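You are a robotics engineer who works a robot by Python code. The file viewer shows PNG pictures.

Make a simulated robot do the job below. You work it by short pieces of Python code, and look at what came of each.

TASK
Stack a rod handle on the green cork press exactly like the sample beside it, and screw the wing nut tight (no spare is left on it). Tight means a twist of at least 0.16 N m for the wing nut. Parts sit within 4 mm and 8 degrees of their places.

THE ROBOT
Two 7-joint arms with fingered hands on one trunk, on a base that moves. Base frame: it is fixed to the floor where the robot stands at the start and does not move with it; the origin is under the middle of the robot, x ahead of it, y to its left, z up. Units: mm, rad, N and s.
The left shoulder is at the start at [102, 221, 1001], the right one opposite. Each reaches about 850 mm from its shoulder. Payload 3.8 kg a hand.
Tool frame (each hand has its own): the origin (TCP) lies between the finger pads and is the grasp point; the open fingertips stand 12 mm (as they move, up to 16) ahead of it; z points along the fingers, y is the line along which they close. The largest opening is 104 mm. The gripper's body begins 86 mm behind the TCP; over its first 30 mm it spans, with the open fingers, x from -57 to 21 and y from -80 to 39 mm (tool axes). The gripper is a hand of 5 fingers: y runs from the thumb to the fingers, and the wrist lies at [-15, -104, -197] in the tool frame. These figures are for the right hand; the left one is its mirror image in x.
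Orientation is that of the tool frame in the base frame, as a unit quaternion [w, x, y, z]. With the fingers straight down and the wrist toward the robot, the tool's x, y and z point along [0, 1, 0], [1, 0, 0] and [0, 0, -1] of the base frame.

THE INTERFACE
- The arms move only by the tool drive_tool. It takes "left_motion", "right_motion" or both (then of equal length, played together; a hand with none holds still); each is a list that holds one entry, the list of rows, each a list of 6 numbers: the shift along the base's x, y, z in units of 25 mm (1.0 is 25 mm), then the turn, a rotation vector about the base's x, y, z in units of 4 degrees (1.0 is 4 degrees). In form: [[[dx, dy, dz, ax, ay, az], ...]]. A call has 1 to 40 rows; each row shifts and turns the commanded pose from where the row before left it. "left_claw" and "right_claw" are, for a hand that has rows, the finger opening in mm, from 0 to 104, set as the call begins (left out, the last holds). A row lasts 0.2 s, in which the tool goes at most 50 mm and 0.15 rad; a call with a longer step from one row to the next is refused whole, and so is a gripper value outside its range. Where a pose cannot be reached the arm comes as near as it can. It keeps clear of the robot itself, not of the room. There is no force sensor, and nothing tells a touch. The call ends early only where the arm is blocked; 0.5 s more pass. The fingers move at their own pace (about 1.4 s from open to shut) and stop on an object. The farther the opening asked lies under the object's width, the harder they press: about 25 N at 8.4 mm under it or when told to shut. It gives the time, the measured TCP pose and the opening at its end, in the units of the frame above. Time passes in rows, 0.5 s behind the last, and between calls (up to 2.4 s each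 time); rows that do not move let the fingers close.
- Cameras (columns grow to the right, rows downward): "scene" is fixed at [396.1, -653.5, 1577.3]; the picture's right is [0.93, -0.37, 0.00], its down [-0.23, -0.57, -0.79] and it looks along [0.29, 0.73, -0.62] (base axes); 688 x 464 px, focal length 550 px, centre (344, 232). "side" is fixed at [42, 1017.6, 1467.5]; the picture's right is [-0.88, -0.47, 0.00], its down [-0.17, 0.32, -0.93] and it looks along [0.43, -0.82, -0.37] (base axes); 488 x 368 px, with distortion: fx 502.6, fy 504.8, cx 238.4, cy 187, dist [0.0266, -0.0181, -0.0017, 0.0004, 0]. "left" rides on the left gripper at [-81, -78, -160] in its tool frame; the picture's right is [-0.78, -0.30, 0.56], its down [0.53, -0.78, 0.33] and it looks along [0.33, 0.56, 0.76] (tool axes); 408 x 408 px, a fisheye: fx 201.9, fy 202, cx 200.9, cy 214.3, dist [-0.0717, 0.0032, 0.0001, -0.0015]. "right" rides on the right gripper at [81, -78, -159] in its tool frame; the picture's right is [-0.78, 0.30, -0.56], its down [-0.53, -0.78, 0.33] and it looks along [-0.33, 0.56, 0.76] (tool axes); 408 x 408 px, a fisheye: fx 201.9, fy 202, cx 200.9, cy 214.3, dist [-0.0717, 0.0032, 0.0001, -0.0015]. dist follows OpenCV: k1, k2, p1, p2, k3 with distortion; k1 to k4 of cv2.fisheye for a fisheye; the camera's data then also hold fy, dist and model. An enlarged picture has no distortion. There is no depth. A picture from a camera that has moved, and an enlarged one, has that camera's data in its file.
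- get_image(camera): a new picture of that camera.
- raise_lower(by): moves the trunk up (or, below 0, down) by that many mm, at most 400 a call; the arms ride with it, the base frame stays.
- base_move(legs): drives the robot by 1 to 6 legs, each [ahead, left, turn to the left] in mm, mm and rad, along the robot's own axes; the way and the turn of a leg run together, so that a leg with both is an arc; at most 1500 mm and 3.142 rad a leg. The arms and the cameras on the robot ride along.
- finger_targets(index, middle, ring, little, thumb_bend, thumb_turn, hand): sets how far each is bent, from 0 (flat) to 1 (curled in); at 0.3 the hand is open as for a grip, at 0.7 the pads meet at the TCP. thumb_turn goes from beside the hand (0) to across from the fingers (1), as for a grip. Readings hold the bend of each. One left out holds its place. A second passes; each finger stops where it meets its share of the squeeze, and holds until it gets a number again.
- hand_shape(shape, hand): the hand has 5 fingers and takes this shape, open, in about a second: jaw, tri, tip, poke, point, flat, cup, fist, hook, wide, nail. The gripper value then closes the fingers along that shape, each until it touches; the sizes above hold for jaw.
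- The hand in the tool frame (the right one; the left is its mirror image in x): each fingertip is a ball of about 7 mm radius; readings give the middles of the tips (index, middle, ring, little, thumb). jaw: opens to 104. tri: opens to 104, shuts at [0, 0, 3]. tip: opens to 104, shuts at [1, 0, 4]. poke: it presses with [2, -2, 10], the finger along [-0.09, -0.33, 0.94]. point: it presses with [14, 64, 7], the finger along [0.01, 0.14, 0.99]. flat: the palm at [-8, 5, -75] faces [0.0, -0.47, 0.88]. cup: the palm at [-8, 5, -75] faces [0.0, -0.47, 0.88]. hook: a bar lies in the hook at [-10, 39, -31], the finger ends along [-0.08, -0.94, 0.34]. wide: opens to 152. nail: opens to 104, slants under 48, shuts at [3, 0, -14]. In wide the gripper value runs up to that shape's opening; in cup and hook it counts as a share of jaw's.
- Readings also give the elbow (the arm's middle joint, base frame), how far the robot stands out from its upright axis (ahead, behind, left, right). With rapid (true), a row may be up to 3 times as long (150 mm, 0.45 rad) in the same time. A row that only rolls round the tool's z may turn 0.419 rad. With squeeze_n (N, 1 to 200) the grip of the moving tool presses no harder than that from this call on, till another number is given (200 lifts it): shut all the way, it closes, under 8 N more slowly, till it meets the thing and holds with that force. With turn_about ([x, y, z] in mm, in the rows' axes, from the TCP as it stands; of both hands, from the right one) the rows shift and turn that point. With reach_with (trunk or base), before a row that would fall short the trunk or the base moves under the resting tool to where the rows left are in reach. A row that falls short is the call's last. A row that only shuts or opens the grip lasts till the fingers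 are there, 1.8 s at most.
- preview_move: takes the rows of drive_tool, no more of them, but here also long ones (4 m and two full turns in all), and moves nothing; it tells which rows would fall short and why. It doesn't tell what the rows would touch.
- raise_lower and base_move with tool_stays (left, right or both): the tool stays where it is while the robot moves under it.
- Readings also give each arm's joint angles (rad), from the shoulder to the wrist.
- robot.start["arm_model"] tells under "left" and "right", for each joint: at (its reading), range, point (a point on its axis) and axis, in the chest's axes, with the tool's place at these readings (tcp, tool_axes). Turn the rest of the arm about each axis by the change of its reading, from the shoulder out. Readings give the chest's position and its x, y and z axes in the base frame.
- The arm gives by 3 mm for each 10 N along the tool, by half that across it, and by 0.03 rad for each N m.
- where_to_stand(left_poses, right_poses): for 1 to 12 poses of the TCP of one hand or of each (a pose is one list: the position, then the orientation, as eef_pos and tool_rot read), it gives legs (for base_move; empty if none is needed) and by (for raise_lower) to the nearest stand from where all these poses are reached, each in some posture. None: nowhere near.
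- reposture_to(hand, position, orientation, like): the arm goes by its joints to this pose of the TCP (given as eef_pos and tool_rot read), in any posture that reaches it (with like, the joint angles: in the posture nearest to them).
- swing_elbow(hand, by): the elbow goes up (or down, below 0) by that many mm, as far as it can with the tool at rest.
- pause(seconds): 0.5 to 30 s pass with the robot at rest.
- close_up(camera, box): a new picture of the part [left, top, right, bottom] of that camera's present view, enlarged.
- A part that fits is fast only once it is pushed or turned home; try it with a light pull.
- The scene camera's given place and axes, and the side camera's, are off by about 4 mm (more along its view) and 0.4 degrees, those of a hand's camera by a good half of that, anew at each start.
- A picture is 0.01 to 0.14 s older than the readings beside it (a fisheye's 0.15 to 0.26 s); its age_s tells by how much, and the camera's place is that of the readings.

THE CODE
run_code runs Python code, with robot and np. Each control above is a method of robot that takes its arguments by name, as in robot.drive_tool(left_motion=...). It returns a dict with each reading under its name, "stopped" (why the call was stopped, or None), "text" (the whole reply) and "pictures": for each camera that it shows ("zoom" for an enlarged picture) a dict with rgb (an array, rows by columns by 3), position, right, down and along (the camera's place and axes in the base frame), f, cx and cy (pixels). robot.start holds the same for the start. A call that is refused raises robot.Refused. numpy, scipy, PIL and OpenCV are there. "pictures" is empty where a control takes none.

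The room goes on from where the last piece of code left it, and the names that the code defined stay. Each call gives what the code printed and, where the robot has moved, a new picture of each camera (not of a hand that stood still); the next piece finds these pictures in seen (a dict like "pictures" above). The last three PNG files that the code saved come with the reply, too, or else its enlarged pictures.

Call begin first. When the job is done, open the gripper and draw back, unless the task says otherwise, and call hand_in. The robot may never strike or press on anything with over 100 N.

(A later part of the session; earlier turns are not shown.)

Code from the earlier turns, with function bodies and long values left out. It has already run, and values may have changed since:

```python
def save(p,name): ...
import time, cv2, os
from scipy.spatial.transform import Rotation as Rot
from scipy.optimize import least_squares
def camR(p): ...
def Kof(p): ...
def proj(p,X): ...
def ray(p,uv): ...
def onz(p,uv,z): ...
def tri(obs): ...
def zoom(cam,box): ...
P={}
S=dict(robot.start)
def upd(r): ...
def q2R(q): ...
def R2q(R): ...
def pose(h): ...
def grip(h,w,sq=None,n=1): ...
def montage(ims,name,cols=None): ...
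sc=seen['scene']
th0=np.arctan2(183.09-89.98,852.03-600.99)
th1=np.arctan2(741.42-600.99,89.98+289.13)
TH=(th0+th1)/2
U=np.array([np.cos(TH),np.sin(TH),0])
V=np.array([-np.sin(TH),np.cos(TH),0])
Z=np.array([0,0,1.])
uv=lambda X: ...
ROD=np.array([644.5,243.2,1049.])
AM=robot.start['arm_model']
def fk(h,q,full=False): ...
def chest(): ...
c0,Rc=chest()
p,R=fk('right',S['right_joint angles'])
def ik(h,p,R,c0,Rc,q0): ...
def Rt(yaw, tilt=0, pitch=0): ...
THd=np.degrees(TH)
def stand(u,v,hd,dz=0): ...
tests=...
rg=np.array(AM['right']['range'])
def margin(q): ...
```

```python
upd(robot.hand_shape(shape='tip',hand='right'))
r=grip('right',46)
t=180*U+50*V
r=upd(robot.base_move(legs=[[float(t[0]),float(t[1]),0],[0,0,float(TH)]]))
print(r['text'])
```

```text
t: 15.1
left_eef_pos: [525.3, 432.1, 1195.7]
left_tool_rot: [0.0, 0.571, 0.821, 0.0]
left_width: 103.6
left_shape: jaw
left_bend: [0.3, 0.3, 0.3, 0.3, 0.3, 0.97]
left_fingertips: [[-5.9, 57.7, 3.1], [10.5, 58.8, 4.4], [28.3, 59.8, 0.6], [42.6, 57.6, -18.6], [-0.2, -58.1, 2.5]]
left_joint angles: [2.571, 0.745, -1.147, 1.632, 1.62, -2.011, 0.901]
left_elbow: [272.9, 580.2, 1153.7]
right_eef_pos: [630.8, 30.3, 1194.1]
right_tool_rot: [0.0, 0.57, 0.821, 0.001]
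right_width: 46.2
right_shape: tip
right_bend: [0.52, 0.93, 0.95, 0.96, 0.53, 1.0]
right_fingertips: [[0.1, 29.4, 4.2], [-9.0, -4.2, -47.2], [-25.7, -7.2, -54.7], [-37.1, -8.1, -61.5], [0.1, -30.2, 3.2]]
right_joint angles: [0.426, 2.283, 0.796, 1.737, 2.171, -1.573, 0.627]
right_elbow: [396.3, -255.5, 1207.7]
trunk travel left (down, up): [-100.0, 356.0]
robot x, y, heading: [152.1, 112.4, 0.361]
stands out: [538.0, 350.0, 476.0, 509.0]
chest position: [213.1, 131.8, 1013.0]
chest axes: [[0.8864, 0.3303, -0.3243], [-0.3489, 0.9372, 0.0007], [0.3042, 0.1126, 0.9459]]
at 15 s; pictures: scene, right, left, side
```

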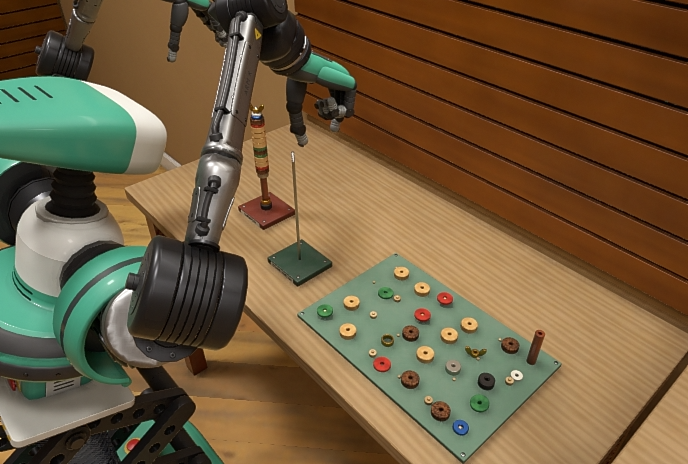

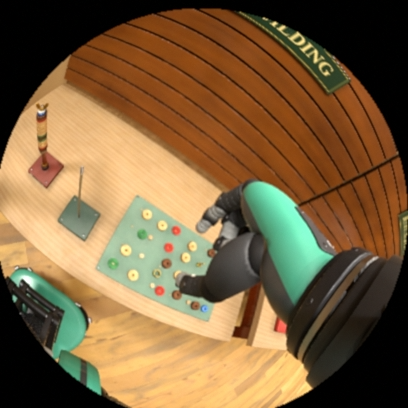

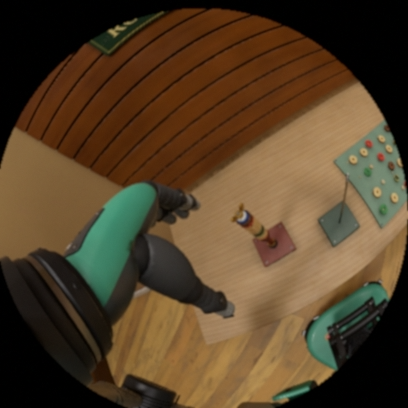

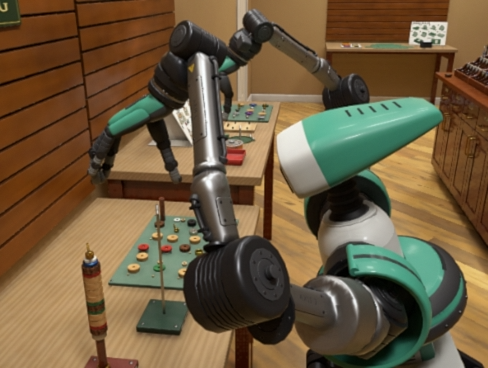

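```python
from scipy.spatial.transform import Slerp
def rows_for(p0,R0,wps,step=25.,astep=6.):
    rows=[]
    for w in wps:
        p1,R1=np.array(w[0],float),(w[1] if w[1] is not None else R0)
        st=w[2] if len(w)>2 else step
        rv=Rot.from_matrix(R1@R0.T).as_rotvec();d=p1-p0
        n=int(max(1,np.ceil(np.linalg.norm(d)/st),np.ceil(np.degrees(np.linalg.norm(rv))/astep)))
        rows+= [[float(x) for x in np.r_[d/n/25,np.degrees(rv)/n/4]]]*n
        p0,R0=p1,R1
    return rows
def prev(h,wps):
    p0,R0=pose(h);rows=rows_for(p0,R0,wps,step=60,astep=12)
    return robot.preview_move(**{h+'_motion':[rows]})['text']
def move(h,wps,step=25.,astep=6.,claw=None,sq=None,fix=0,tol=0.3,quiet=False):
    p0,R0=pose(h);rows=rows_for(p0,R0,wps,step,astep)
    for i in range(0,len(rows),40):
        kw={h+'_motion':[rows[i:i+40]]}
        if claw is not None and i==0: kw[h+'_claw']=float(claw)
        if sq and i==0: kw['squeeze_n']=sq
        r=upd(robot.drive_tool(**kw))
        if r.get('stopped'): break
    pt=np.array(wps[-1][0],float);Rg=[w[1] for w in wps if w[1] is not None];Rg=Rg[-1] if Rg else R0
    def err():
        p,R=pose(h);return pt-p,np.degrees(Rot.from_matrix(Rg@R.T).as_rotvec())
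    for k in range(fix):
        e,a=err()
        if r.get('stopped') or (np.linalg.norm(e)<tol and np.linalg.norm(a)<0.4) or np.linalg.norm(e)>8: break
        r=upd(robot.drive_tool(**{h+'_motion':[[[float(x) for x in np.r_[e/25,a/4]],[0]*6]]}))
    e,a=err()
    if not quiet or np.linalg.norm(e)>3: print(h,'at',pose(h)[0],'err',e,a,'w',S[h+'_width'],'t',S['t'])
    return r
W=lambda u,v,z:u*U+v*V+z*Z
print(prev('left',[(W(560,380,1190),Rt(THd-10,0,10)),(W(450,470,1000),Rt(THd-10,0,20)),(W(420,480,880),Rt(THd-10,0,20))]))
print(prev('right',[(W(700,-200,1100),Rt(THd+15,24)),(W(700,-250,880),Rt(THd+15,24))]))
```

```text
left hand would fall short: row 9, 10 (row 9: joint 1, 2 at its end (1 is at the shoulder); short by 38.0 mm and 0.0 rad; another posture of the arm reaches the last pose; with reach_with the robot looks for a place from which the rows are in reach)
left fingertips at the last pose, as now bent (base frame): [[284.0, 600.0, 896.0], [282.0, 617.0, 896.0], [278.0, 634.0, 900.0], [266.0, 647.0, 917.0], [174.0, 586.0, 857.0]]
every row is in reach
right fingertips at the last pose, as now bent (base frame): [[767.0, 29.0, 876.0], [756.0, -14.0, 919.0], [763.0, -30.0, 920.0], [771.0, -42.0, 922.0], [717.0, -6.0, 877.0]]
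at 15 s; pictures: scene, side
```

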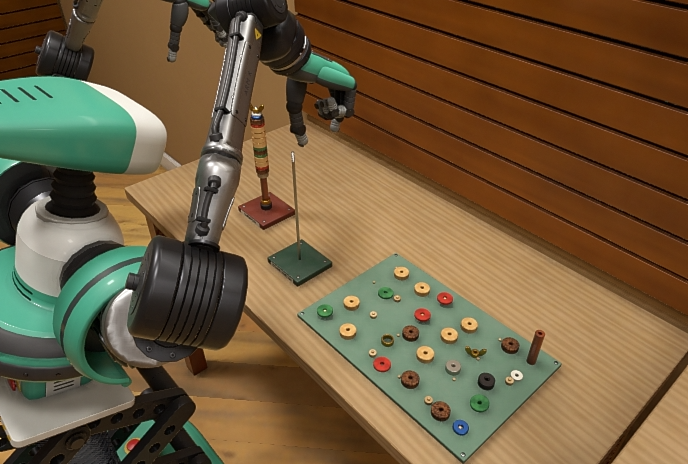

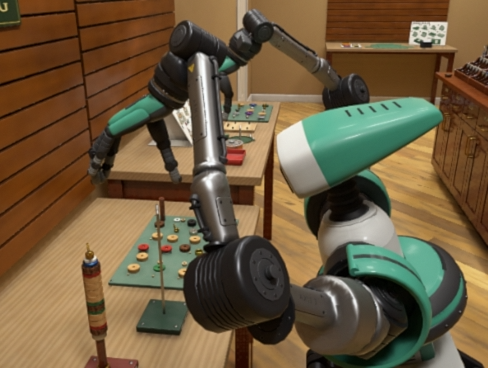

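```python
for wp in [[(W(560,450,1190),Rt(THd+20,0,10)),(W(470,650,1000),Rt(THd+45,0,20)),(W(420,700,880),Rt(THd+45,0,20))],
           [(W(600,450,1190),Rt(THd+10,0,20)),(W(560,650,1000),Rt(THd+20,0,40)),(W(520,680,880),Rt(THd+20,0,50))],
           [(W(560,450,1190),Rt(THd+30,0,10)),(W(400,750,1000),Rt(THd+70,0,20)),(W(350,780,850),Rt(THd+70,0,30))]]:
    print(prev('left',wp))
```

```text
left hand would fall short: row 4, 5, 6, 7, 8, 12, 13 (row 4: joint 1, 6 at its end (1 is at the shoulder); short by 9.0 mm and 0.017 rad; another posture of the arm reaches the last pose; with reach_with the robot looks for a place from which the rows are in reach)
left fingertips at the last pose, as now bent (base frame): [[180.0, 850.0, 897.0], [165.0, 859.0, 896.0], [149.0, 865.0, 900.0], [132.0, 863.0, 917.0], [129.0, 753.0, 858.0]]
left hand would fall short: row 11, 12 (row 11: joint 2 at its end (1 is at the shoulder); short by 45.0 mm and 0.052 rad; another posture of the arm reaches the last pose; with reach_with the robot looks for a place from which the rows are in reach)
left fingertips at the last pose, as now bent (base frame): [[286.0, 839.0, 922.0], [276.0, 853.0, 922.0], [263.0, 864.0, 925.0], [241.0, 865.0, 935.0], [224.0, 794.0, 833.0]]
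left hand would fall short: row 4, 5, 6, 7, 8, 9, 10, 11, 12, 13, 14, 15 (row 4: joint 1, 6 at its end (1 is at the shoulder); short by 48.0 mm and 0.105 rad; another posture of the arm reaches the last pose; with reach_with the robot looks for a place from which the rows are in reach)
left fingertips at the last pose, as now bent (base frame): [[64.0, 905.0, 876.0], [47.0, 906.0, 876.0], [30.0, 905.0, 880.0], [15.0, 892.0, 895.0], [59.0, 803.0, 819.0]]
at 15 s; pictures: scene, side
```

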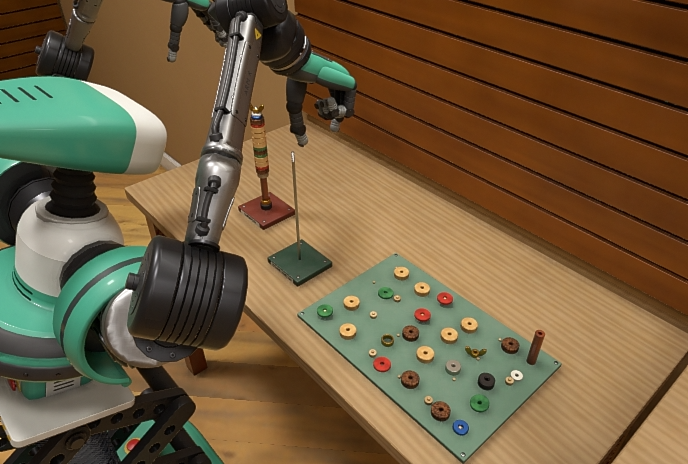

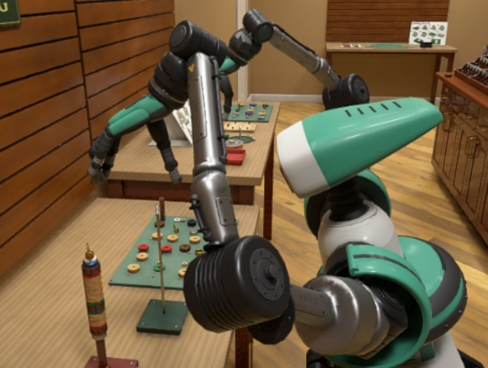

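```python
r=move('left',[(W(600,450,1190),Rt(THd+10,0,20)),(W(560,650,1000),Rt(THd+20,0,40))])
print(S['left_joint angles'],uv(np.array(S['left_elbow'])))
r=move('right',[(W(700,-200,1100),Rt(THd+15,24)),(W(700,-250,880),Rt(THd+15,24))],fix=1)
print(r['text'])
```

```text
left at [ 300.6  805.  1000.7] err [-1.42 -0.89 -0.7 ] [-0.05 -0.23  0.08] w 103.6 t 19.9
[2.588, 2.407, -1.518, 2.176, 1.354, -0.937, 0.04] [129.5  490.36 878.  ]
right at [742.9   8.8 881.8] err [ 0.35  0.07 -1.8 ] [0.   0.09 0.11] w 46.2 t 24.5
t: 24.5
left_eef_pos: [301.1, 805.4, 1001.7]
left_tool_rot: [0.142, 0.396, 0.853, 0.309]
left_width: 103.6
left_shape: jaw
left_bend: [0.3, 0.3, 0.3, 0.3, 0.3, 0.97]
left_fingertips: [[-5.9, 57.7, 3.1], [10.5, 58.8, 4.4], [28.3, 59.8, 0.6], [42.6, 57.6, -18.6], [-0.2, -58.1, 2.5]]
left_joint angles: [2.588, 2.407, -1.517, 2.178, 1.353, -0.939, 0.042]
left_elbow: [-49.0, 504.8, 878.0]
right_eef_pos: [742.9, 8.8, 881.8]
right_tool_rot: [-0.184, 0.45, 0.869, 0.096]
right_width: 46.2
right_shape: tip
right_bend: [0.52, 0.93, 0.95, 0.96, 0.53, 1.0]
right_fingertips: [[0.1, 29.4, 4.2], [-9.0, -4.2, -47.2], [-25.7, -7.2, -54.7], [-37.1, -8.1, -61.5], [0.1, -30.2, 3.2]]
right_joint angles: [0.017, 1.553, 0.485, 1.958, 1.913, -1.033, 0.208]
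right_elbow: [452.6, -320.3, 998.0]
right joints allow a turn about the tool's z of: [3.142, -2.269]
trunk travel left (down, up): [-100.0, 356.0]
robot x, y, heading: [152.1, 112.5, 0.361]
stands out: [573.0, 350.0, 659.0, 575.0]
chest position: [213.2, 134.3, 1014.0]
chest axes: [[0.8863, 0.3289, -0.326], [-0.348, 0.9375, -0.0001], [0.3056, 0.1135, 0.9454]]
at 25 s; pictures: scene, right, left, side
```

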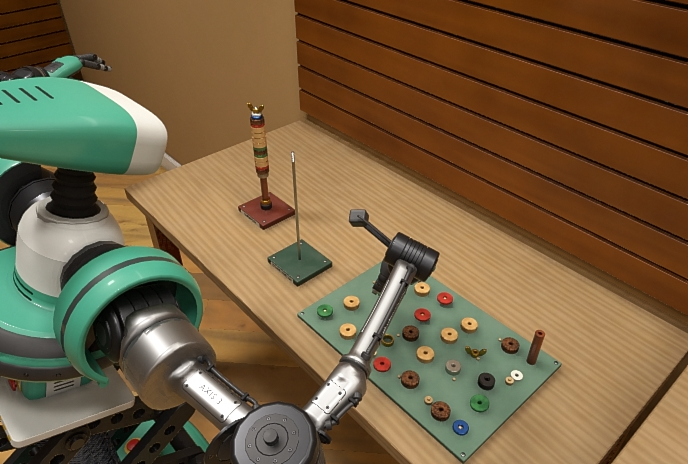

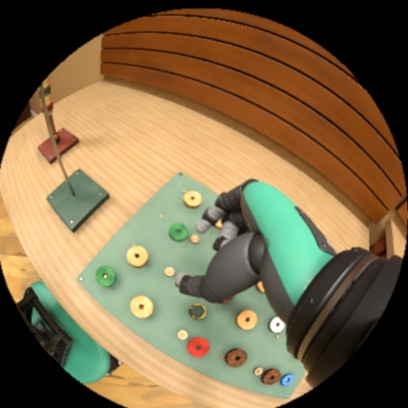

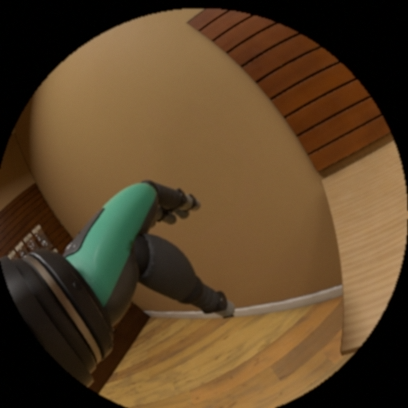

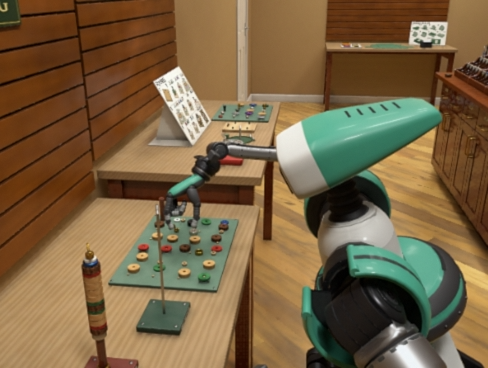

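```python
def nudge(h,d,a=(0,0,0),n=1,z=0,**kw):
    rows=[[float(x) for x in np.r_[np.array(d,float)/25/n,np.array(a,float)/4/n]]]*n+[[0]*6]*z
    return upd(robot.drive_tool(**{h+'_motion':[rows]},**kw))
def wait(s=0.5): return upd(robot.pause(seconds=s))
print(pose('right')[0]); wait(1); print(pose('right')[0])
for d in [(0,0,0),(0,0,-1),(0,0,-1),(0,0,-1),(1,0,0),(1,0,0),(-1,0,0),(-1,0,0),(0,1,0),(0,-1,0),(0,0,10),(0,0,-10)]:
    nudge('right',d);p1=pose('right')[0];wait(0.5);print(d,p1,pose('right')[0],S['t'])
zs=zoom('side',[145,165,225,235]); zr=zoom('right',[150,190,270,310])
```

```text
[742.9   8.8 881.8]
[743.    8.7 881.8]
(0, 0, 0) [743.    8.7 881.8] [743.    8.7 881.8] 26.3
(0, 0, -1) [744.4   8.8 882.5] [744.4   8.7 882.4] 27.3
(0, 0, -1) [744.2   8.4 879.7] [744.1   8.5 879.6] 28.3
(0, 0, -1) [744.1   8.5 879.6] [744.1   8.5 879.7] 29.1
(1, 0, 0) [744.2   8.6 879.5] [744.3   8.5 879.3] 29.9
(1, 0, 0) [745.5   7.7 879.1] [745.5   7.6 878.9] 30.8
(-1, 0, 0) [745.5   7.6 878.9] [744.    8.4 878.9] 31.6
(-1, 0, 0) [745.2   9.1 880.4] [745.3   9.1 880.4] 32.9
(0, 1, 0) [744.8  10.2 879.6] [744.8  10.2 879.4] 33.9
(0, -1, 0) [744.5   8.  880.7] [744.5   8.  880.8] 34.9
(0, 0, 10) [743.8   8.  888.9] [744.    7.9 888.7] 36.0
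(0, 0, -10) [744.8   7.9 878.6] [744.8   7.9 878.6] 37.3
at 37 s; pictures: scene, right, side, 071_zoom.png, 072_zoom.png
```

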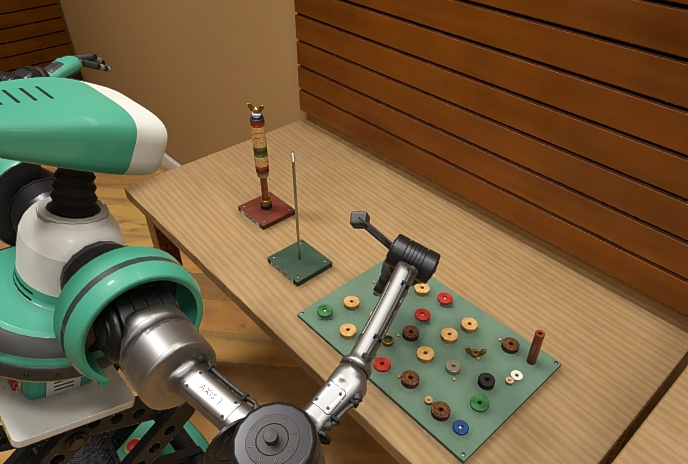

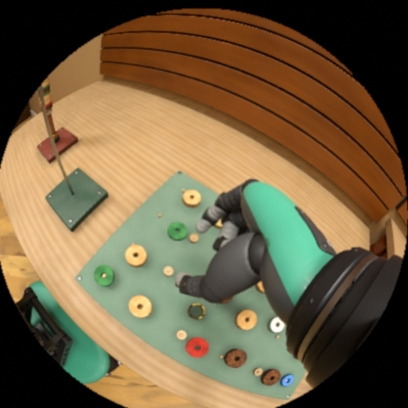

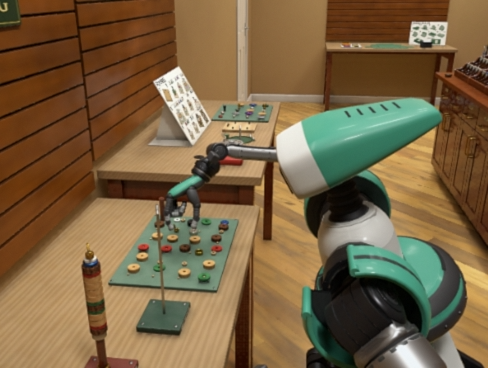

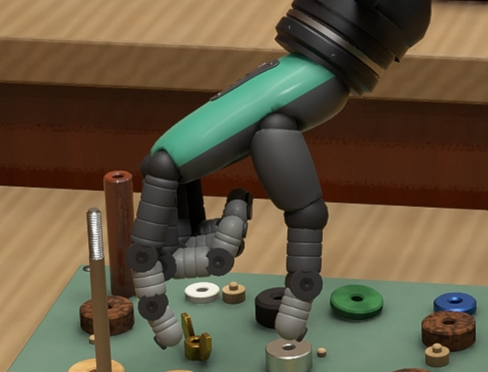

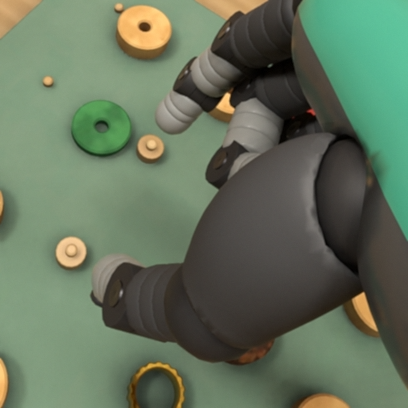

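```python
def gray(p): return cv2.cvtColor(np.asarray(p['rgb']).astype(np.uint8),cv2.COLOR_RGB2GRAY).astype(np.float32)
def track(g0,g1,box):
    x0,y0,x1,y1=box;T=g0[y0:y1,x0:x1];m=cv2.matchTemplate(g1,T,cv2.TM_CCOEFF_NORMED);_,mx,_,(i,j)=cv2.minMaxLoc(m)
    sub=lambda a,b,c:0.5*(a-c)/(a-2*b+c)
    return np.array([i+sub(*m[j,i-1:i+2])-x0,j+sub(*m[j-1:j+2,i])-y0])
B=[145,165,225,235];z0=zoom('side',B);g0=gray(z0);p0=pose('right')[0];cum=np.zeros(3)
Rs=camR(z0);dist=(p0-z0['position'])@Rs[:,2];k=dist/z0['f'];print(k)
ex=Rs[:,0]
for d in [0*ex,ex,ex,ex,-ex,-ex,-ex,-Z,-Z,-Z,Z,Z,Z,10*Z,-10*Z,10*ex,-10*ex]:
    nudge('right',d,z=1);cum+=d;z1=zoom('side',B)
    t=track(g0,gray(z1),(135,200,195,290))*k
    f=lambda X:(proj(z0,X)[0]-proj(z0,p0)[0])*k
    print('cmd',f(p0+cum),'read',f(pose('right')[0]),'seen',t)
```

```text
0.5034350677708441
cmd [0. 0.] read [-0.   -0.09] seen [-0.01 -0.02]
cmd [1. 0.] read [-0.07  0.88] seen [ 0.47 -0.32]
cmd [ 2. -0.] read [ 1.96 -0.02] seen [1.58 0.09]
cmd [ 3. -0.] read [3.55 0.22] seen [ 2.48 -0.91]
cmd [ 2. -0.] read [3.49 0.35] seen [ 2.43 -0.85]
cmd [1. 0.] read [0.45 0.24] seen [-0.2  -1.31]
cmd [0. 0.] read [0.68 0.33] seen [-0.07 -1.05]
cmd [0.04 0.9 ] read [0.17 0.13] seen [-0.71 -0.11]
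cmd [0.08 1.81] read [0.33 1.2 ] seen [0.04 0.67]
cmd [0.12 2.71] read [0.34 1.38] seen [-0.19  0.93]
cmd [0.08 1.81] read [0.34 1.38] seen [-0.19  0.92]
cmd [0.04 0.9 ] read [0.17 0.86] seen [-0.41  0.39]
cmd [0. 0.] read [-0.5  -0.07] seen [-0.47 -0.29]
cmd [-0.41 -9.06] read [-0.37 -8.99] seen [ -1.44 -10.17]
cmd [0. 0.] read [-0.09  0.36] seen [-0.66 -0.04]
cmd [10. -0.] read [ 9.98 -1.92] seen [ 9.72 -1.  ]
cmd [0. 0.] read [-0.86  1.03] seen [-0.99  0.32]
at 47 s; pictures: scene, side, 104_zoom.png, 106_zoom.png, 108_zoom.png
```

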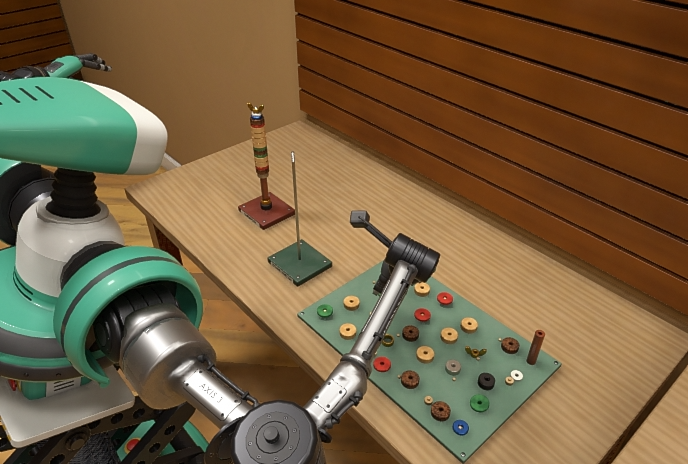

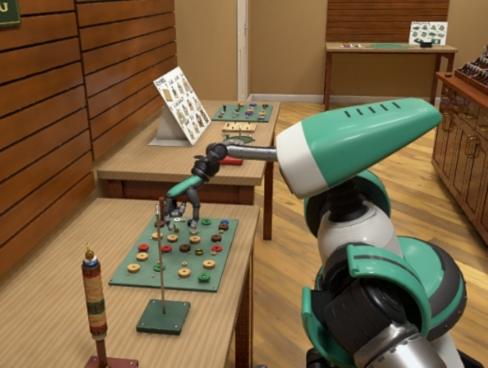

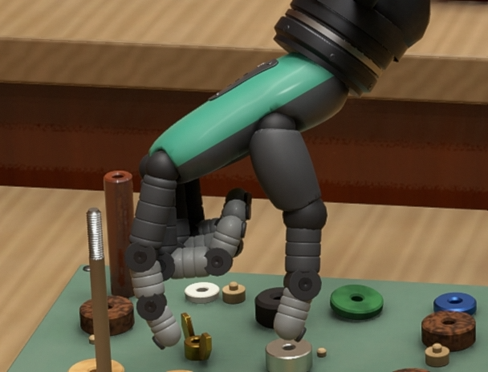

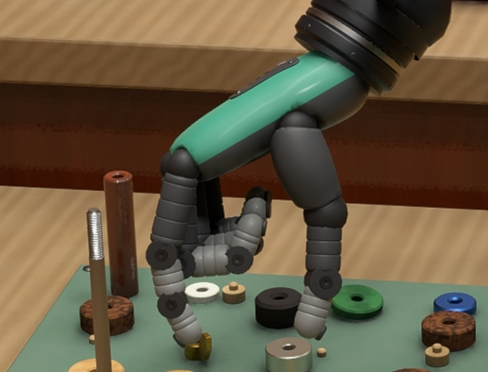

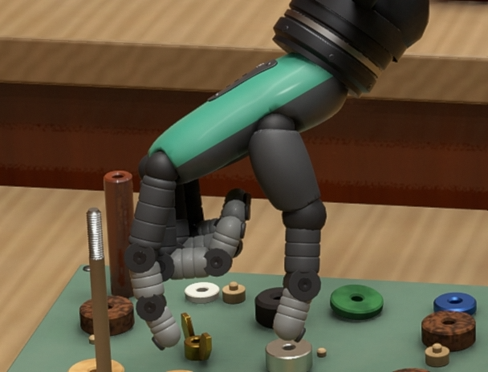

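```python
from scipy.optimize import minimize
from scipy import ndimage as ndi
CMD={h:pose(h) for h in('left','right')}
CMD['right']=(np.array([744.6,8.2,879.0]),Rt(THd+15,24))
def sync(h='right'): CMD[h]=pose(h)
def move(h,wps,step=25.,astep=6.,claw=None,sq=None,quiet=False,z=1):
    p0,R0=CMD[h];rows=rows_for(p0,R0,wps,step,astep)+[[0]*6]*z
    for i in range(0,len(rows),40):
        kw={h+'_motion':[rows[i:i+40]]}
        if claw is not None and i==0: kw[h+'_claw']=float(claw)
        if sq and i==0: kw['squeeze_n']=sq
        r=upd(robot.drive_tool(**kw))
        if r.get('stopped'): break
    pt=np.array(wps[-1][0],float);Rg=[w[1] for w in wps if w[1] is not None];Rg=Rg[-1] if Rg else R0
    p,R=pose(h);e=pt-p;a=np.degrees(Rot.from_matrix(Rg@R.T).as_rotvec())
    CMD[h]=(pt,Rg)
    if not quiet or np.linalg.norm(e)>3: print(h,'at',p,'err',e,a,'w',S[h+'_width'],'t',S['t'])
    if r.get('stopped') or 'short' in r['text']:
        print(r['text']);sync(h);raise RuntimeError('move stopped or short')
    return r
def go(p=None,R=None,d=None,**kw):
    p=CMD['right'][0] if p is None else np.array(p,float)
    if d is not None: p=p+np.array(d,float)
    return move('right',[(p,R)],**kw)
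def prev(h,wps):
    p0,R0=CMD[h];rows=rows_for(p0,R0,wps,step=60,astep=12)
    return robot.preview_move(**{h+'_motion':[rows]})['text'].split('fingertips')[0]
FULL={}
def fullcam(cam):
    if cam in('scene','side'): return robot.start['pictures'][cam]
    p,R=pose(cam);s=robot.start;R0=q2R(s[cam+'_tool_rot']);c=s['pictures'][cam];d=dict(c)
    d['position']=p+R@(R0.T@(c['position']-np.array(s[cam+'_eef_pos'])))
    for k in('right','down','along'): d[k]=R@(R0.T@c[k])
    return d
SZ={'scene':(688,464),'side':(488,368),'right':(408,408),'left':(408,408)}
def zoomat(cam,X,mm=40,zmax=6.):
    c=fullcam(cam);u=proj(c,X)[0];dist=np.linalg.norm(np.array(X)-c['position']);w,h=SZ[cam]
    hh=max(mm*c['f']/dist,h/zmax/2);hw=hh*w/h
    u=np.clip(u,[hw,hh],[w-hw,h-hh])
    p=dict(zoom(cam,[u[0]-hw,u[1]-hh,u[0]+hw,u[1]+hh]));p['cam']=cam;p['tool']=pose('right');p['cmd']=CMD['right'];return p
def rectify(p,C,half=24,res=0.12,ax=(np.array([1.,0,0]),np.array([0,1.,0]))):
    n=int(half/res);g=np.arange(-n,n+1)*res;xx,yy=np.meshgrid(g,g)
    X=np.array(C)+xx.reshape(-1,1)*ax[0]+yy.reshape(-1,1)*ax[1]
    u=proj(p,X).astype(np.float32).reshape(len(g),len(g),2)
    return cv2.remap(np.asarray(p['rgb']).astype(np.uint8),u[...,0]-0.5,u[...,1]-0.5,cv2.INTER_CUBIC,borderMode=cv2.BORDER_REPLICATE),n,res
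def center(p,C,bands=((3,5.5),(14,17)),search=5,half=24):
    im,n,res=rectify(p,C,half);I=ndi.gaussian_filter(np.sqrt(im.astype(np.float32)),(2,2,0))
    gy,gx=np.gradient(I,axis=(0,1));th=np.linspace(0,2*np.pi,90,endpoint=False)
    rr=np.concatenate([np.arange(a,b,0.25) for a,b in bands]);cs,sn=np.cos(th),np.sin(th)
    def prof(c):
        x=(n+(c[0]+rr[:,None]*cs)/res).astype(np.float32);y=(n+(c[1]+rr[:,None]*sn)/res).astype(np.float32)
        g=cv2.remap(gx,x,y,cv2.INTER_LINEAR)*cs[None,:,None]+cv2.remap(gy,x,y,cv2.INTER_LINEAR)*sn[None,:,None]
        g=g/np.sqrt(np.linalg.norm(g,axis=2,keepdims=True)+0.05)
        return (g.mean(1)**2).sum(1)
    G=np.arange(-search,search+.1,0.5);best=max(((prof((x,y)).sum(),x,y) for x in G for y in G))
    s=minimize(lambda c:-prof(c).sum(),best[1:],method='Nelder-Mead',options={'xatol':0.02,'fatol':1e-4,'initial_simplex':np.array(best[1:])+[[0,0],[.3,0],[0,.3]]})
    c=s.x;pr=prof(c);vis=im.copy();rs=[]
    for a,b in bands:
        m=(rr>=a)&(rr<b);r=rr[m][np.argmax(pr[m])];rs.append(r)
        for t in th[::3]: cv2.circle(vis,(int(round(n+(c[0]+r*np.cos(t))/res)),int(round(n+(c[1]+r*np.sin(t))/res))),1,(255,0,255),-1)
    return np.array(C)+[c[0],c[1],0],rs,-s.fun,vis
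vis=[];OBS=[]
for k in ['cork1','cork3','cork4','green1','green2','red3','burl2','cork7']:
    p=zoomat('right',P[k],30);c,rs,sco,v=center(p,P[k]);print(k,c-P[k],rs,round(sco,2));vis.append(cv2.resize(v,(300,300)))
montage(vis,'m.png',4)
```

```text
cork1 [-0.43 -5.23  0.  ] [np.float64(3.5), np.float64(15.75)] 6.9
cork3 [ 0.64 -4.61  0.  ] [np.float64(3.5), np.float64(15.75)] 6.86
cork4 [ 0.59 -3.49  0.  ] [np.float64(3.5), np.float64(15.75)] 7.66
green1 [ 1.1  -4.72  0.  ] [np.float64(3.0), np.float64(16.25)] 4.04
green2 [-0.7  -5.03  0.  ] [np.float64(3.75), np.float64(16.5)] 3.2
red3 [-0.02 -2.45  0.  ] [np.float64(3.5), np.float64(16.0)] 5.14
burl2 [-0.59 -2.    0.  ] [np.float64(3.5), np.float64(14.75)] 4.04
cork7 [-0.88 -2.64  0.  ] [np.float64(3.5), np.float64(15.75)] 6.33
at 47 s; pictures: m.png
```

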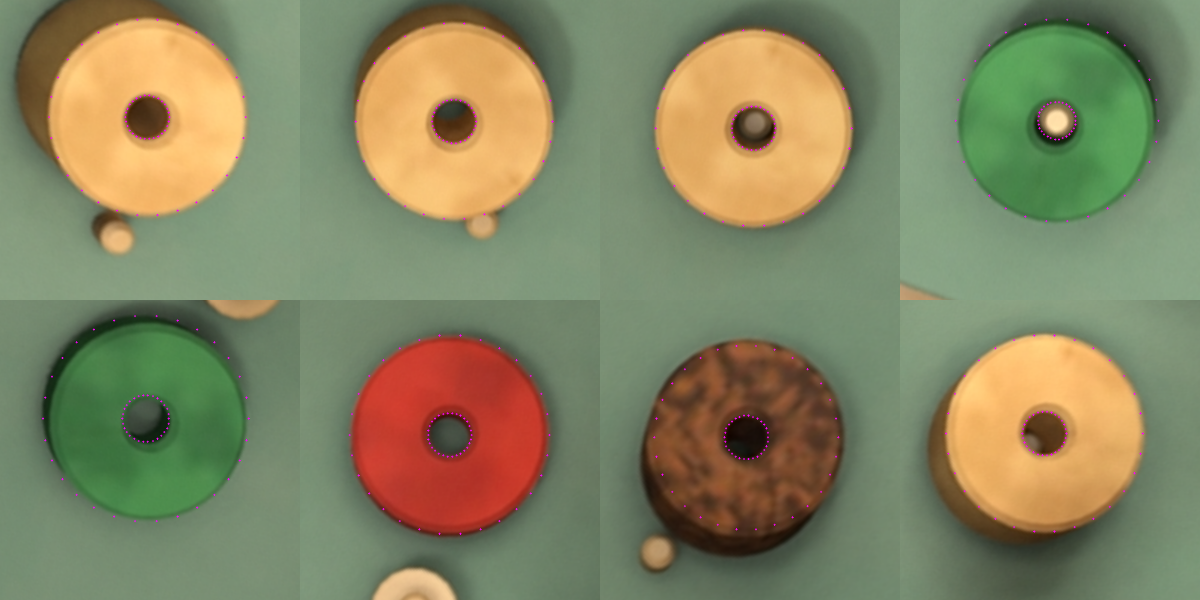

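```python
RAD={k:15.9 for k in P};RAD.update(blue=12.5,white=10.5,black=14.5,silver=14,gold=12.5)
Pg={k:P[k]+[0,-3.5,0] for k in P}
def hidden(X):
    u=proj(fullcam('right'),X)[0]
    poly=np.array([(165,270),(190,262),(205,245),(190,228),(210,195),(250,170),(300,195),(340,238),(408,250),(408,408),(310,408),(278,330),(255,295),(215,312),(172,302)],np.int32)
    return cv2.pointPolygonTest(poly,(float(u[0]),float(u[1])),True)>-3 or np.linalg.norm(u-[204,208])>175
def survey(names=None,maxd=420):
    cp=fullcam('right')['position'];out=[]
    for k in (names or P):
        if hidden(Pg[k]) or np.linalg.norm(Pg[k]-cp)>maxd: continue
        p=zoomat('right',Pg[k],30)
        b=((8.5,10.5),(11,13.5)) if k=='gold' else ((3,5.2),(RAD[k]-1.3,RAD[k]+1))
        c,rs,sco,v=center(p,Pg[k],b,search=4);OBS.append(dict(k=k,p=p,u=proj(p,c)[0],sc=sco,rs=rs,v=v,z=c[2]));out.append(k)
    print(len(out),end=' ')
poses=[(700,-250,880,15,24),(720,-330,880,-10,5),(760,-330,900,25,10),(700,-420,885,10,20),(720,-540,900,0,15),(790,-560,920,-15,10),(700,-560,900,25,0),(760,-420,900,-20,25),(760,-220,880,45,15),(820,-300,880,0,15)]
wps=[(W(u,v,z),Rt(THd+y,t)) for u,v,z,y,t in poses]
print(prev('right',wps))
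```

```text
every row is in reach
right
at 47 s; pictures: scene, side
```

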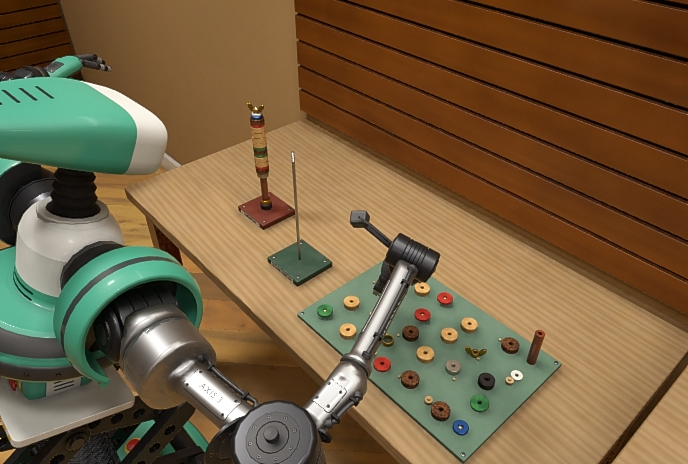

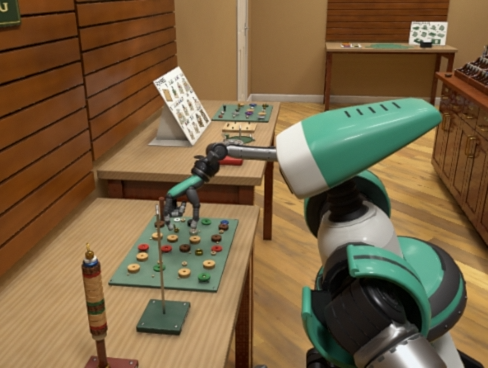

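```python
t0=time.time()
for w in wps[:5]:
    move('right',[w]);survey()
print(time.time()-t0)
montage([cv2.resize(o['v'],(110,110)) for o in OBS],'m.png',12)
```

```text
right at [741.7  10.  879.7] err [ 1.55 -1.13  0.3 ] [-0.02  0.1   0.01] w 46.2 t 47.6
8 right at [789.4 -59.  880.7] err [ 0.41 -0.19 -0.7 ] [-0.54  0.08  0.03] w 46.2 t 49.3
15 right at [828.4 -44.6 900.1] err [-1.09 -0.69 -0.1 ] [-0.06 -0.14 -0.19] w 46.2 t 50.8
17 right at [ 805.1 -148.6  884.8] err [-2.77 -1.93  0.2 ] [-0.43 -0.04 -0.3 ] w 46.2 t 53.2
17 right at [ 864.4 -255.7  898.6] err [-1.61 -0.4   1.4 ] [ 0.09  0.25 -0.17] w 46.2 t 55.3
15 77.98237085342407
at 55 s; pictures: scene, right, side, m.png
```

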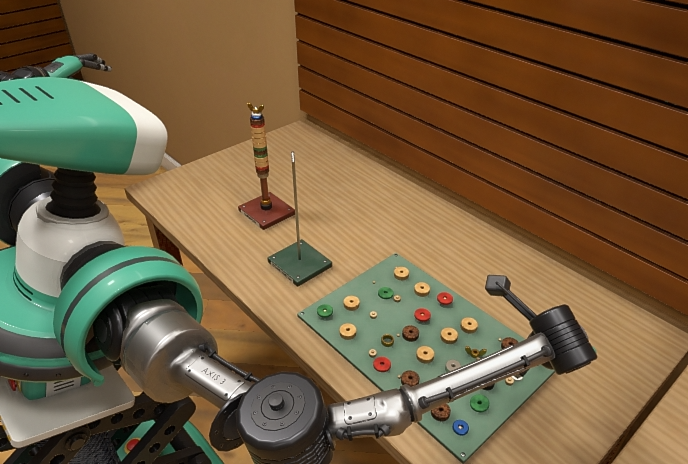

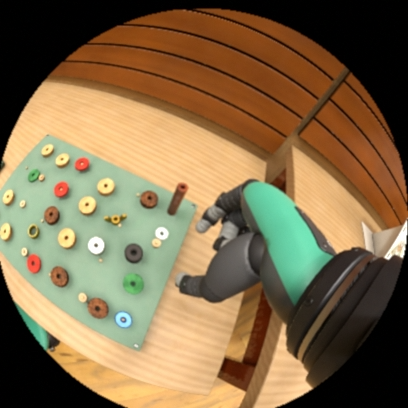

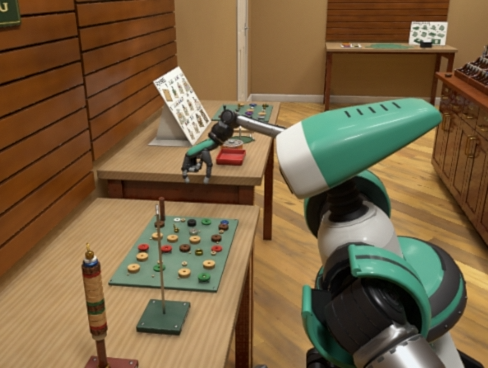

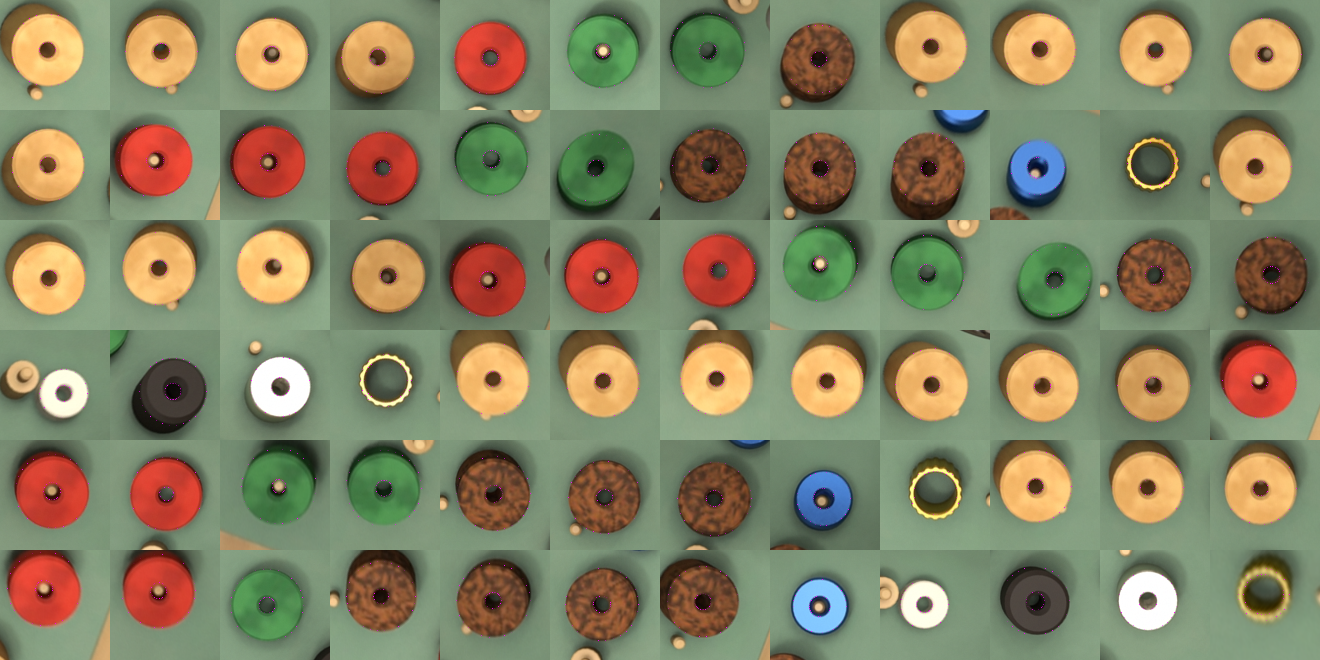

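```python
n0=len(OBS)
for i,w in enumerate(wps[5:]):
    move('right',[w]);survey()
    if i==0:
        ztube=zoomat('right',[952,-180,815],60); zwing=zoomat('right',[850,-125,780],35)
move('right',[(W(700,-130,1120),Rt(THd+25,24))])
for cam in('scene','side'):
    for k in ['cork1','cork2','cork3','cork4','cork5','cork6','cork7','red3','silver','white']:
        p=zoomat(cam,P[k],30)
        c,rs,sco,v=center(p,P[k],((3,5.2),(RAD[k]-1.3,RAD[k]+1)),search=4);OBS.append(dict(k=k,p=p,u=proj(p,c)[0],sc=sco,rs=rs,v=v,z=c[2]))
montage([cv2.resize(o['v'],(110,110)) for o in OBS[n0:]],'m.png',12)
montage([ztube,zwing],'m2.png')
```

```text
right at [ 935.6 -250.3  919.5] err [-0.22 -0.22  0.5 ] [-0.49  0.37 -0.08] w 46.2 t 56.6
7 right at [ 851.2 -281.5  900.2] err [-0.21 -0.3  -0.2 ] [-0.32  0.13 -0.25] w 46.2 t 58.6
15 right at [ 858.7 -129.6  898.6] err [-0.11 -0.08  1.4 ] [-0.4   0.15  0.04] w 46.2 t 60.9
16 right at [790.1  57.7 880.6] err [-1.02  0.15 -0.6 ] [-0.17 -0.13 -0.08] w 46.2 t 63.6
10 right at [873.6   3.7 878.8] err [-0.45 -0.01  1.2 ] [-0.56  0.26  0.18] w 46.2 t 65.6
10 right at [ 700.9  120.9 1121. ] err [ 0.64  0.49 -1.  ] [-0.08  0.08  0.05] w 46.2 t 68.7
at 69 s; pictures: scene, right, side, m.png, m2.png
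```

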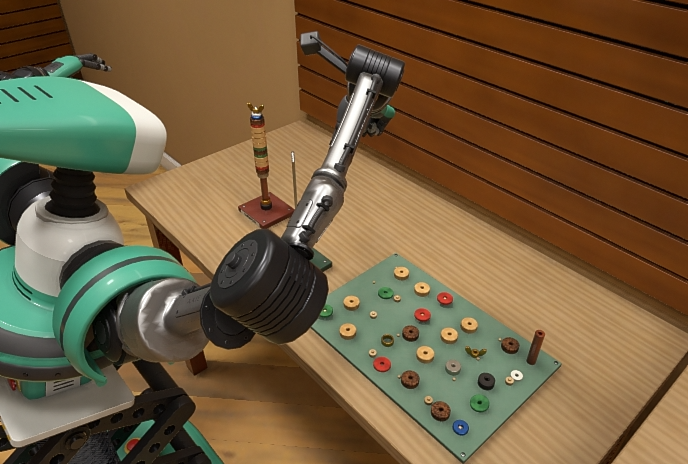

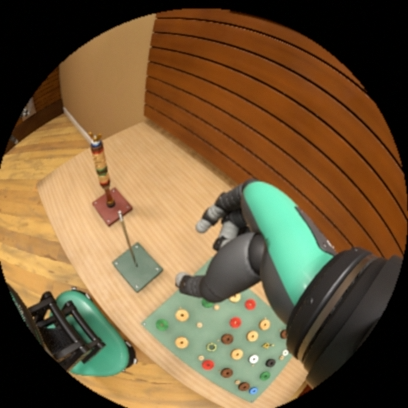

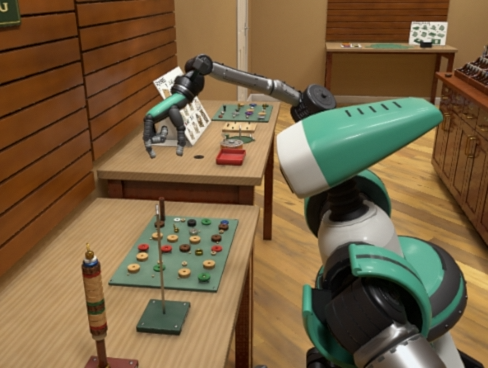

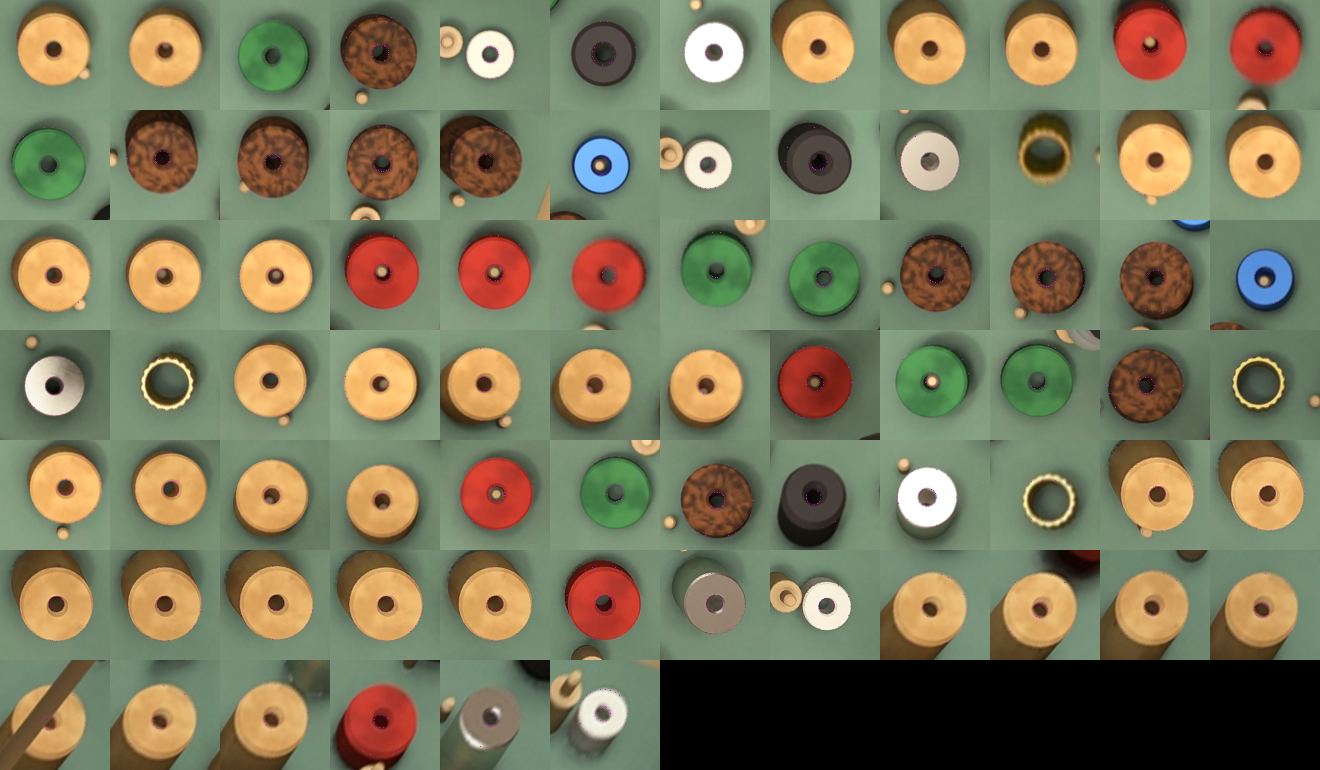

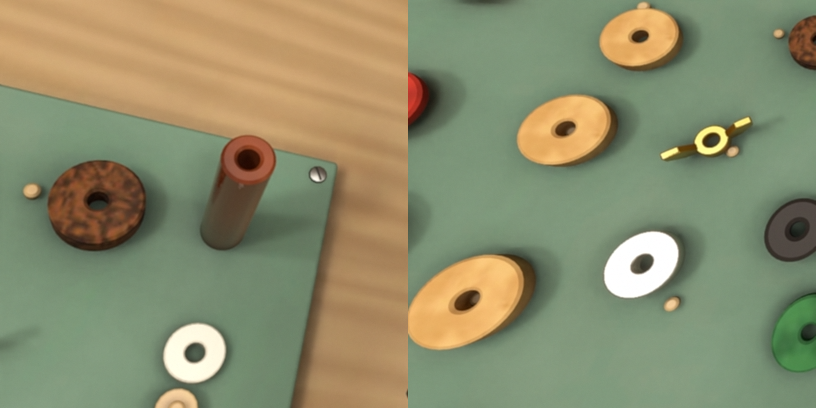

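```python
CAL={'scene':np.zeros(6),'side':np.zeros(6),'right':np.zeros(6)}
def cal(p,cal_=None,dp=None):
    c=(cal_ or CAL)[p['cam']];R=camR(p);d=dict(p)
    d['position']=np.array(p['position'])+R@c[:3];R2=R@Rot.from_rotvec(np.radians(c[3:])).as_matrix()
    if dp is not None:
        Q=Rot.from_rotvec(np.radians(dp[3:])).as_matrix();t=p['tool'][0]
        d['position']=t+dp[:3]+Q@(d['position']-t);R2=Q@R2
    d['right'],d['down'],d['along']=R2.T;return d
def bundle(obs,X0):
    names=sorted({o['k'] for o in obs});views=sorted({tuple(o['p']['tool'][0]) for o in obs if o['p']['cam']=='right'})
    vi={v:i for i,v in enumerate(views)};nn=len(names)
    pre=[]
    for o in obs:
        p=o['p'];R=camR(p);oo,d=ray(p,o['u']);pre.append((p['cam'],R,oo,R.T@d,names.index(o['k']),vi.get(tuple(p['tool'][0]),-1) if p['cam']=='right' else -1,p['tool'][0],o.get('sig',0.25 if o['k'][:4] in('cork','whit','silv','gold') else 0.5)))
    def f(x):
        C={c:(x[6*i:6*i+3],Rot.from_rotvec(np.radians(x[6*i+3:6*i+6])).as_matrix()) for i,c in enumerate(['scene','side','right'])}
        X=x[18:18+3*nn].reshape(-1,3);D=x[18+3*nn:].reshape(-1,6);Q=Rot.from_rotvec(np.radians(D[:,3:])).as_matrix();res=[]
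        for cam,R,oo,dc,i,v,t,sg in pre:
            o2=oo+R@C[cam][0];d=R@(C[cam][1]@dc)
            if v>=0: o2=t+D[v,:3]+Q[v]@(o2-t);d=Q[v]@d
            res.append(np.cross(X[i]-o2,d)/sg)
        return np.r_[np.ravel(res),x[:12]/np.tile([3,3,5,.3,.3,.3],2),x[12:18]/[2,2,2,.25,.25,.25],np.ravel(D/[.5,.5,.5,.1,.1,.1])]
    x0=np.r_[np.zeros(18),np.ravel([X0[k] for k in names]),np.zeros(6*len(views))]
    s=least_squares(f,x0,loss='soft_l1',f_scale=2);x=s.x
    r=np.linalg.norm(s.fun[:3*len(obs)].reshape(-1,3),axis=1)*[q[-1] for q in pre]
    return {c:x[6*i:6*i+6] for i,c in enumerate(['scene','side','right'])},dict(zip(names,x[18:18+3*nn].reshape(-1,3))),x[18+3*nn:].reshape(-1,6),r
good=[o for o in OBS if not(o['p']['cam']=='side' and o['k'] in('cork5','silver','red3'))]
CAL,PP,D,res=bundle(good,Pg)
print(CAL);print(D);print(np.percentile(res,[50,90,99]))
for k in PP: print(k,PP[k],PP[k]-P[k],sum(o['k']==k for o in good))
RT=[]
for u,v,z,y,t in [(700,-50,1085,25,24),(689,4,1075,25,24),(660,-30,1075,50,15),(730,-20,1075,0,15)]:
    move('right',[(W(u,v,z),Rt(THd+y,t))]);RT.append(zoomat('right',ROD+[0,-3,0],15))
RT+= [zoomat('side',ROD,15),zoomat('scene',ROD,15)]
def mark(p,Xs,col=(255,0,255),im=None,s=6):
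    im=np.ascontiguousarray(np.asarray(p['rgb']).astype(np.uint8)) .copy() if im is None else im
    for u in proj(cal(p),Xs):
        cv2.drawMarker(im,(int(round(u[0]-.5)),int(round(u[1]-.5))),col,cv2.MARKER_CROSS,s,1)
    return im
montage([r_['rgb'] for r_ in RT[:4]],'m.png',2)
montage([r_['rgb'] for r_ in RT[4:]],'m2.png',2)
```

```text
{'scene': array([ 0.91,  2.16,  2.7 , -0.12,  0.03,  0.01]), 'side': array([0.53, 0.09, 3.3 , 0.1 , 0.13, 0.17]), 'right': array([ 2.89,  0.39, -2.56, -0.04, -0.15,  0.1 ])}
[[ 0.71  0.3   0.39  0.02 -0.04 -0.03]
 [ 1.01  0.08  0.18  0.03 -0.04  0.27]
 [ 0.91  0.45 -0.23  0.05 -0.05  0.05]
 [-0.79 -0.33 -0.36 -0.05  0.11 -0.1 ]
 [-1.12 -1.49 -2.41 -0.14  0.01 -1.7 ]
 [-0.13 -0.06  0.03 -0.   -0.02  0.04]
 [-0.32 -0.47 -0.65 -0.07  0.02 -0.12]
 [ 1.07  0.13  1.55  0.11 -0.03 -0.06]
 [-2.01  1.47  0.61  0.08  0.12  1.53]
 [-0.02 -0.05  0.18  0.01  0.01  0.04]]
[0.11 0.3  0.5 ]
black [ 845.2  -194.46  784.55] [-2.03 -5.66 -0.3 ] 5
blue [ 759.1 -253.2  778. ] [-1.99 -4.65  1.57] 5
burl1 [773.97 -46.53 781.79] [-1.08 -5.21 -0.52] 8
burl2 [ 724.97 -141.05  782.02] [-1.24 -4.78 -0.16] 7
burl3 [ 742.78 -216.64  782.19] [-1.5  -4.99  0.44] 5
burl4 [ 931.57 -141.57  783.31] [-2.79 -5.41  0.88] 3
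cork1 [832.65 110.94 782.42] [-0.36 -6.29 -0.54] 8
cork2 [850.51  51.45 782.4 ] [-0.52 -6.24 -0.38] 7
cork3 [699.84  68.78 782.41] [-0.29 -5.98 -0.4 ] 7
cork4 [665.05   1.69 782.46] [-0.61 -5.4  -0.63] 7
cork5 [887.93 -70.1  782.53] [-1.29 -5.77 -0.33] 7
cork6 [838.99 -78.85 782.46] [-1.32 -5.37 -0.12] 10
cork7 [ 775.38 -102.19  782.47] [-1.26 -5.31 -0.01] 10
gold [726.31 -45.49 781.33] [-0.7  -6.04  0.42] 8
green1 [641.62  65.29 781.81] [-0.51 -5.63 -1.73] 4
green2 [777.55  72.31 775.45] [-0.52 -5.91 -1.67] 7
green3 [ 811.35 -226.5   778.6 ] [-2.38 -4.73  0.65] 6
red1 [879.35   8.18 782.  ] [-1.48 -6.19 -1.6 ] 5
red2 [815.7  -15.23 781.92] [-1.15 -6.17 -1.2 ] 8
red3 [694.3  -90.84 775.42] [-0.88 -5.22 -1.32] 7
silver [ 807.97 -145.84  782.8 ] [-2.07 -5.69  1.15] 7
white [ 904.86 -200.42  775.39] [-3.2  -5.1   2.58] 6
right at [ 673.   197.5 1086.6] err [ 0.74 -1.1  -1.6 ] [-0.24 -0.01  0.11] w 46.2 t 70.1
right at [ 643.6  243.7 1075.5] err [ 1.06 -0.49 -0.5 ] [-0.24 -0.01  0.11] w 46.2 t 71.3
right at [ 628.   200.6 1074.8] err [1.28 0.65 0.2 ] [-0.44  0.03 -0.09] w 46.2 t 72.6
right at [ 691.2  237.3 1075.4] err [ 0.24 -2.34 -0.4 ] [-0.07  0.23 -0.17] w 46.2 t 75.0
at 75 s; pictures: scene, right, side, m.png, m2.png
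```

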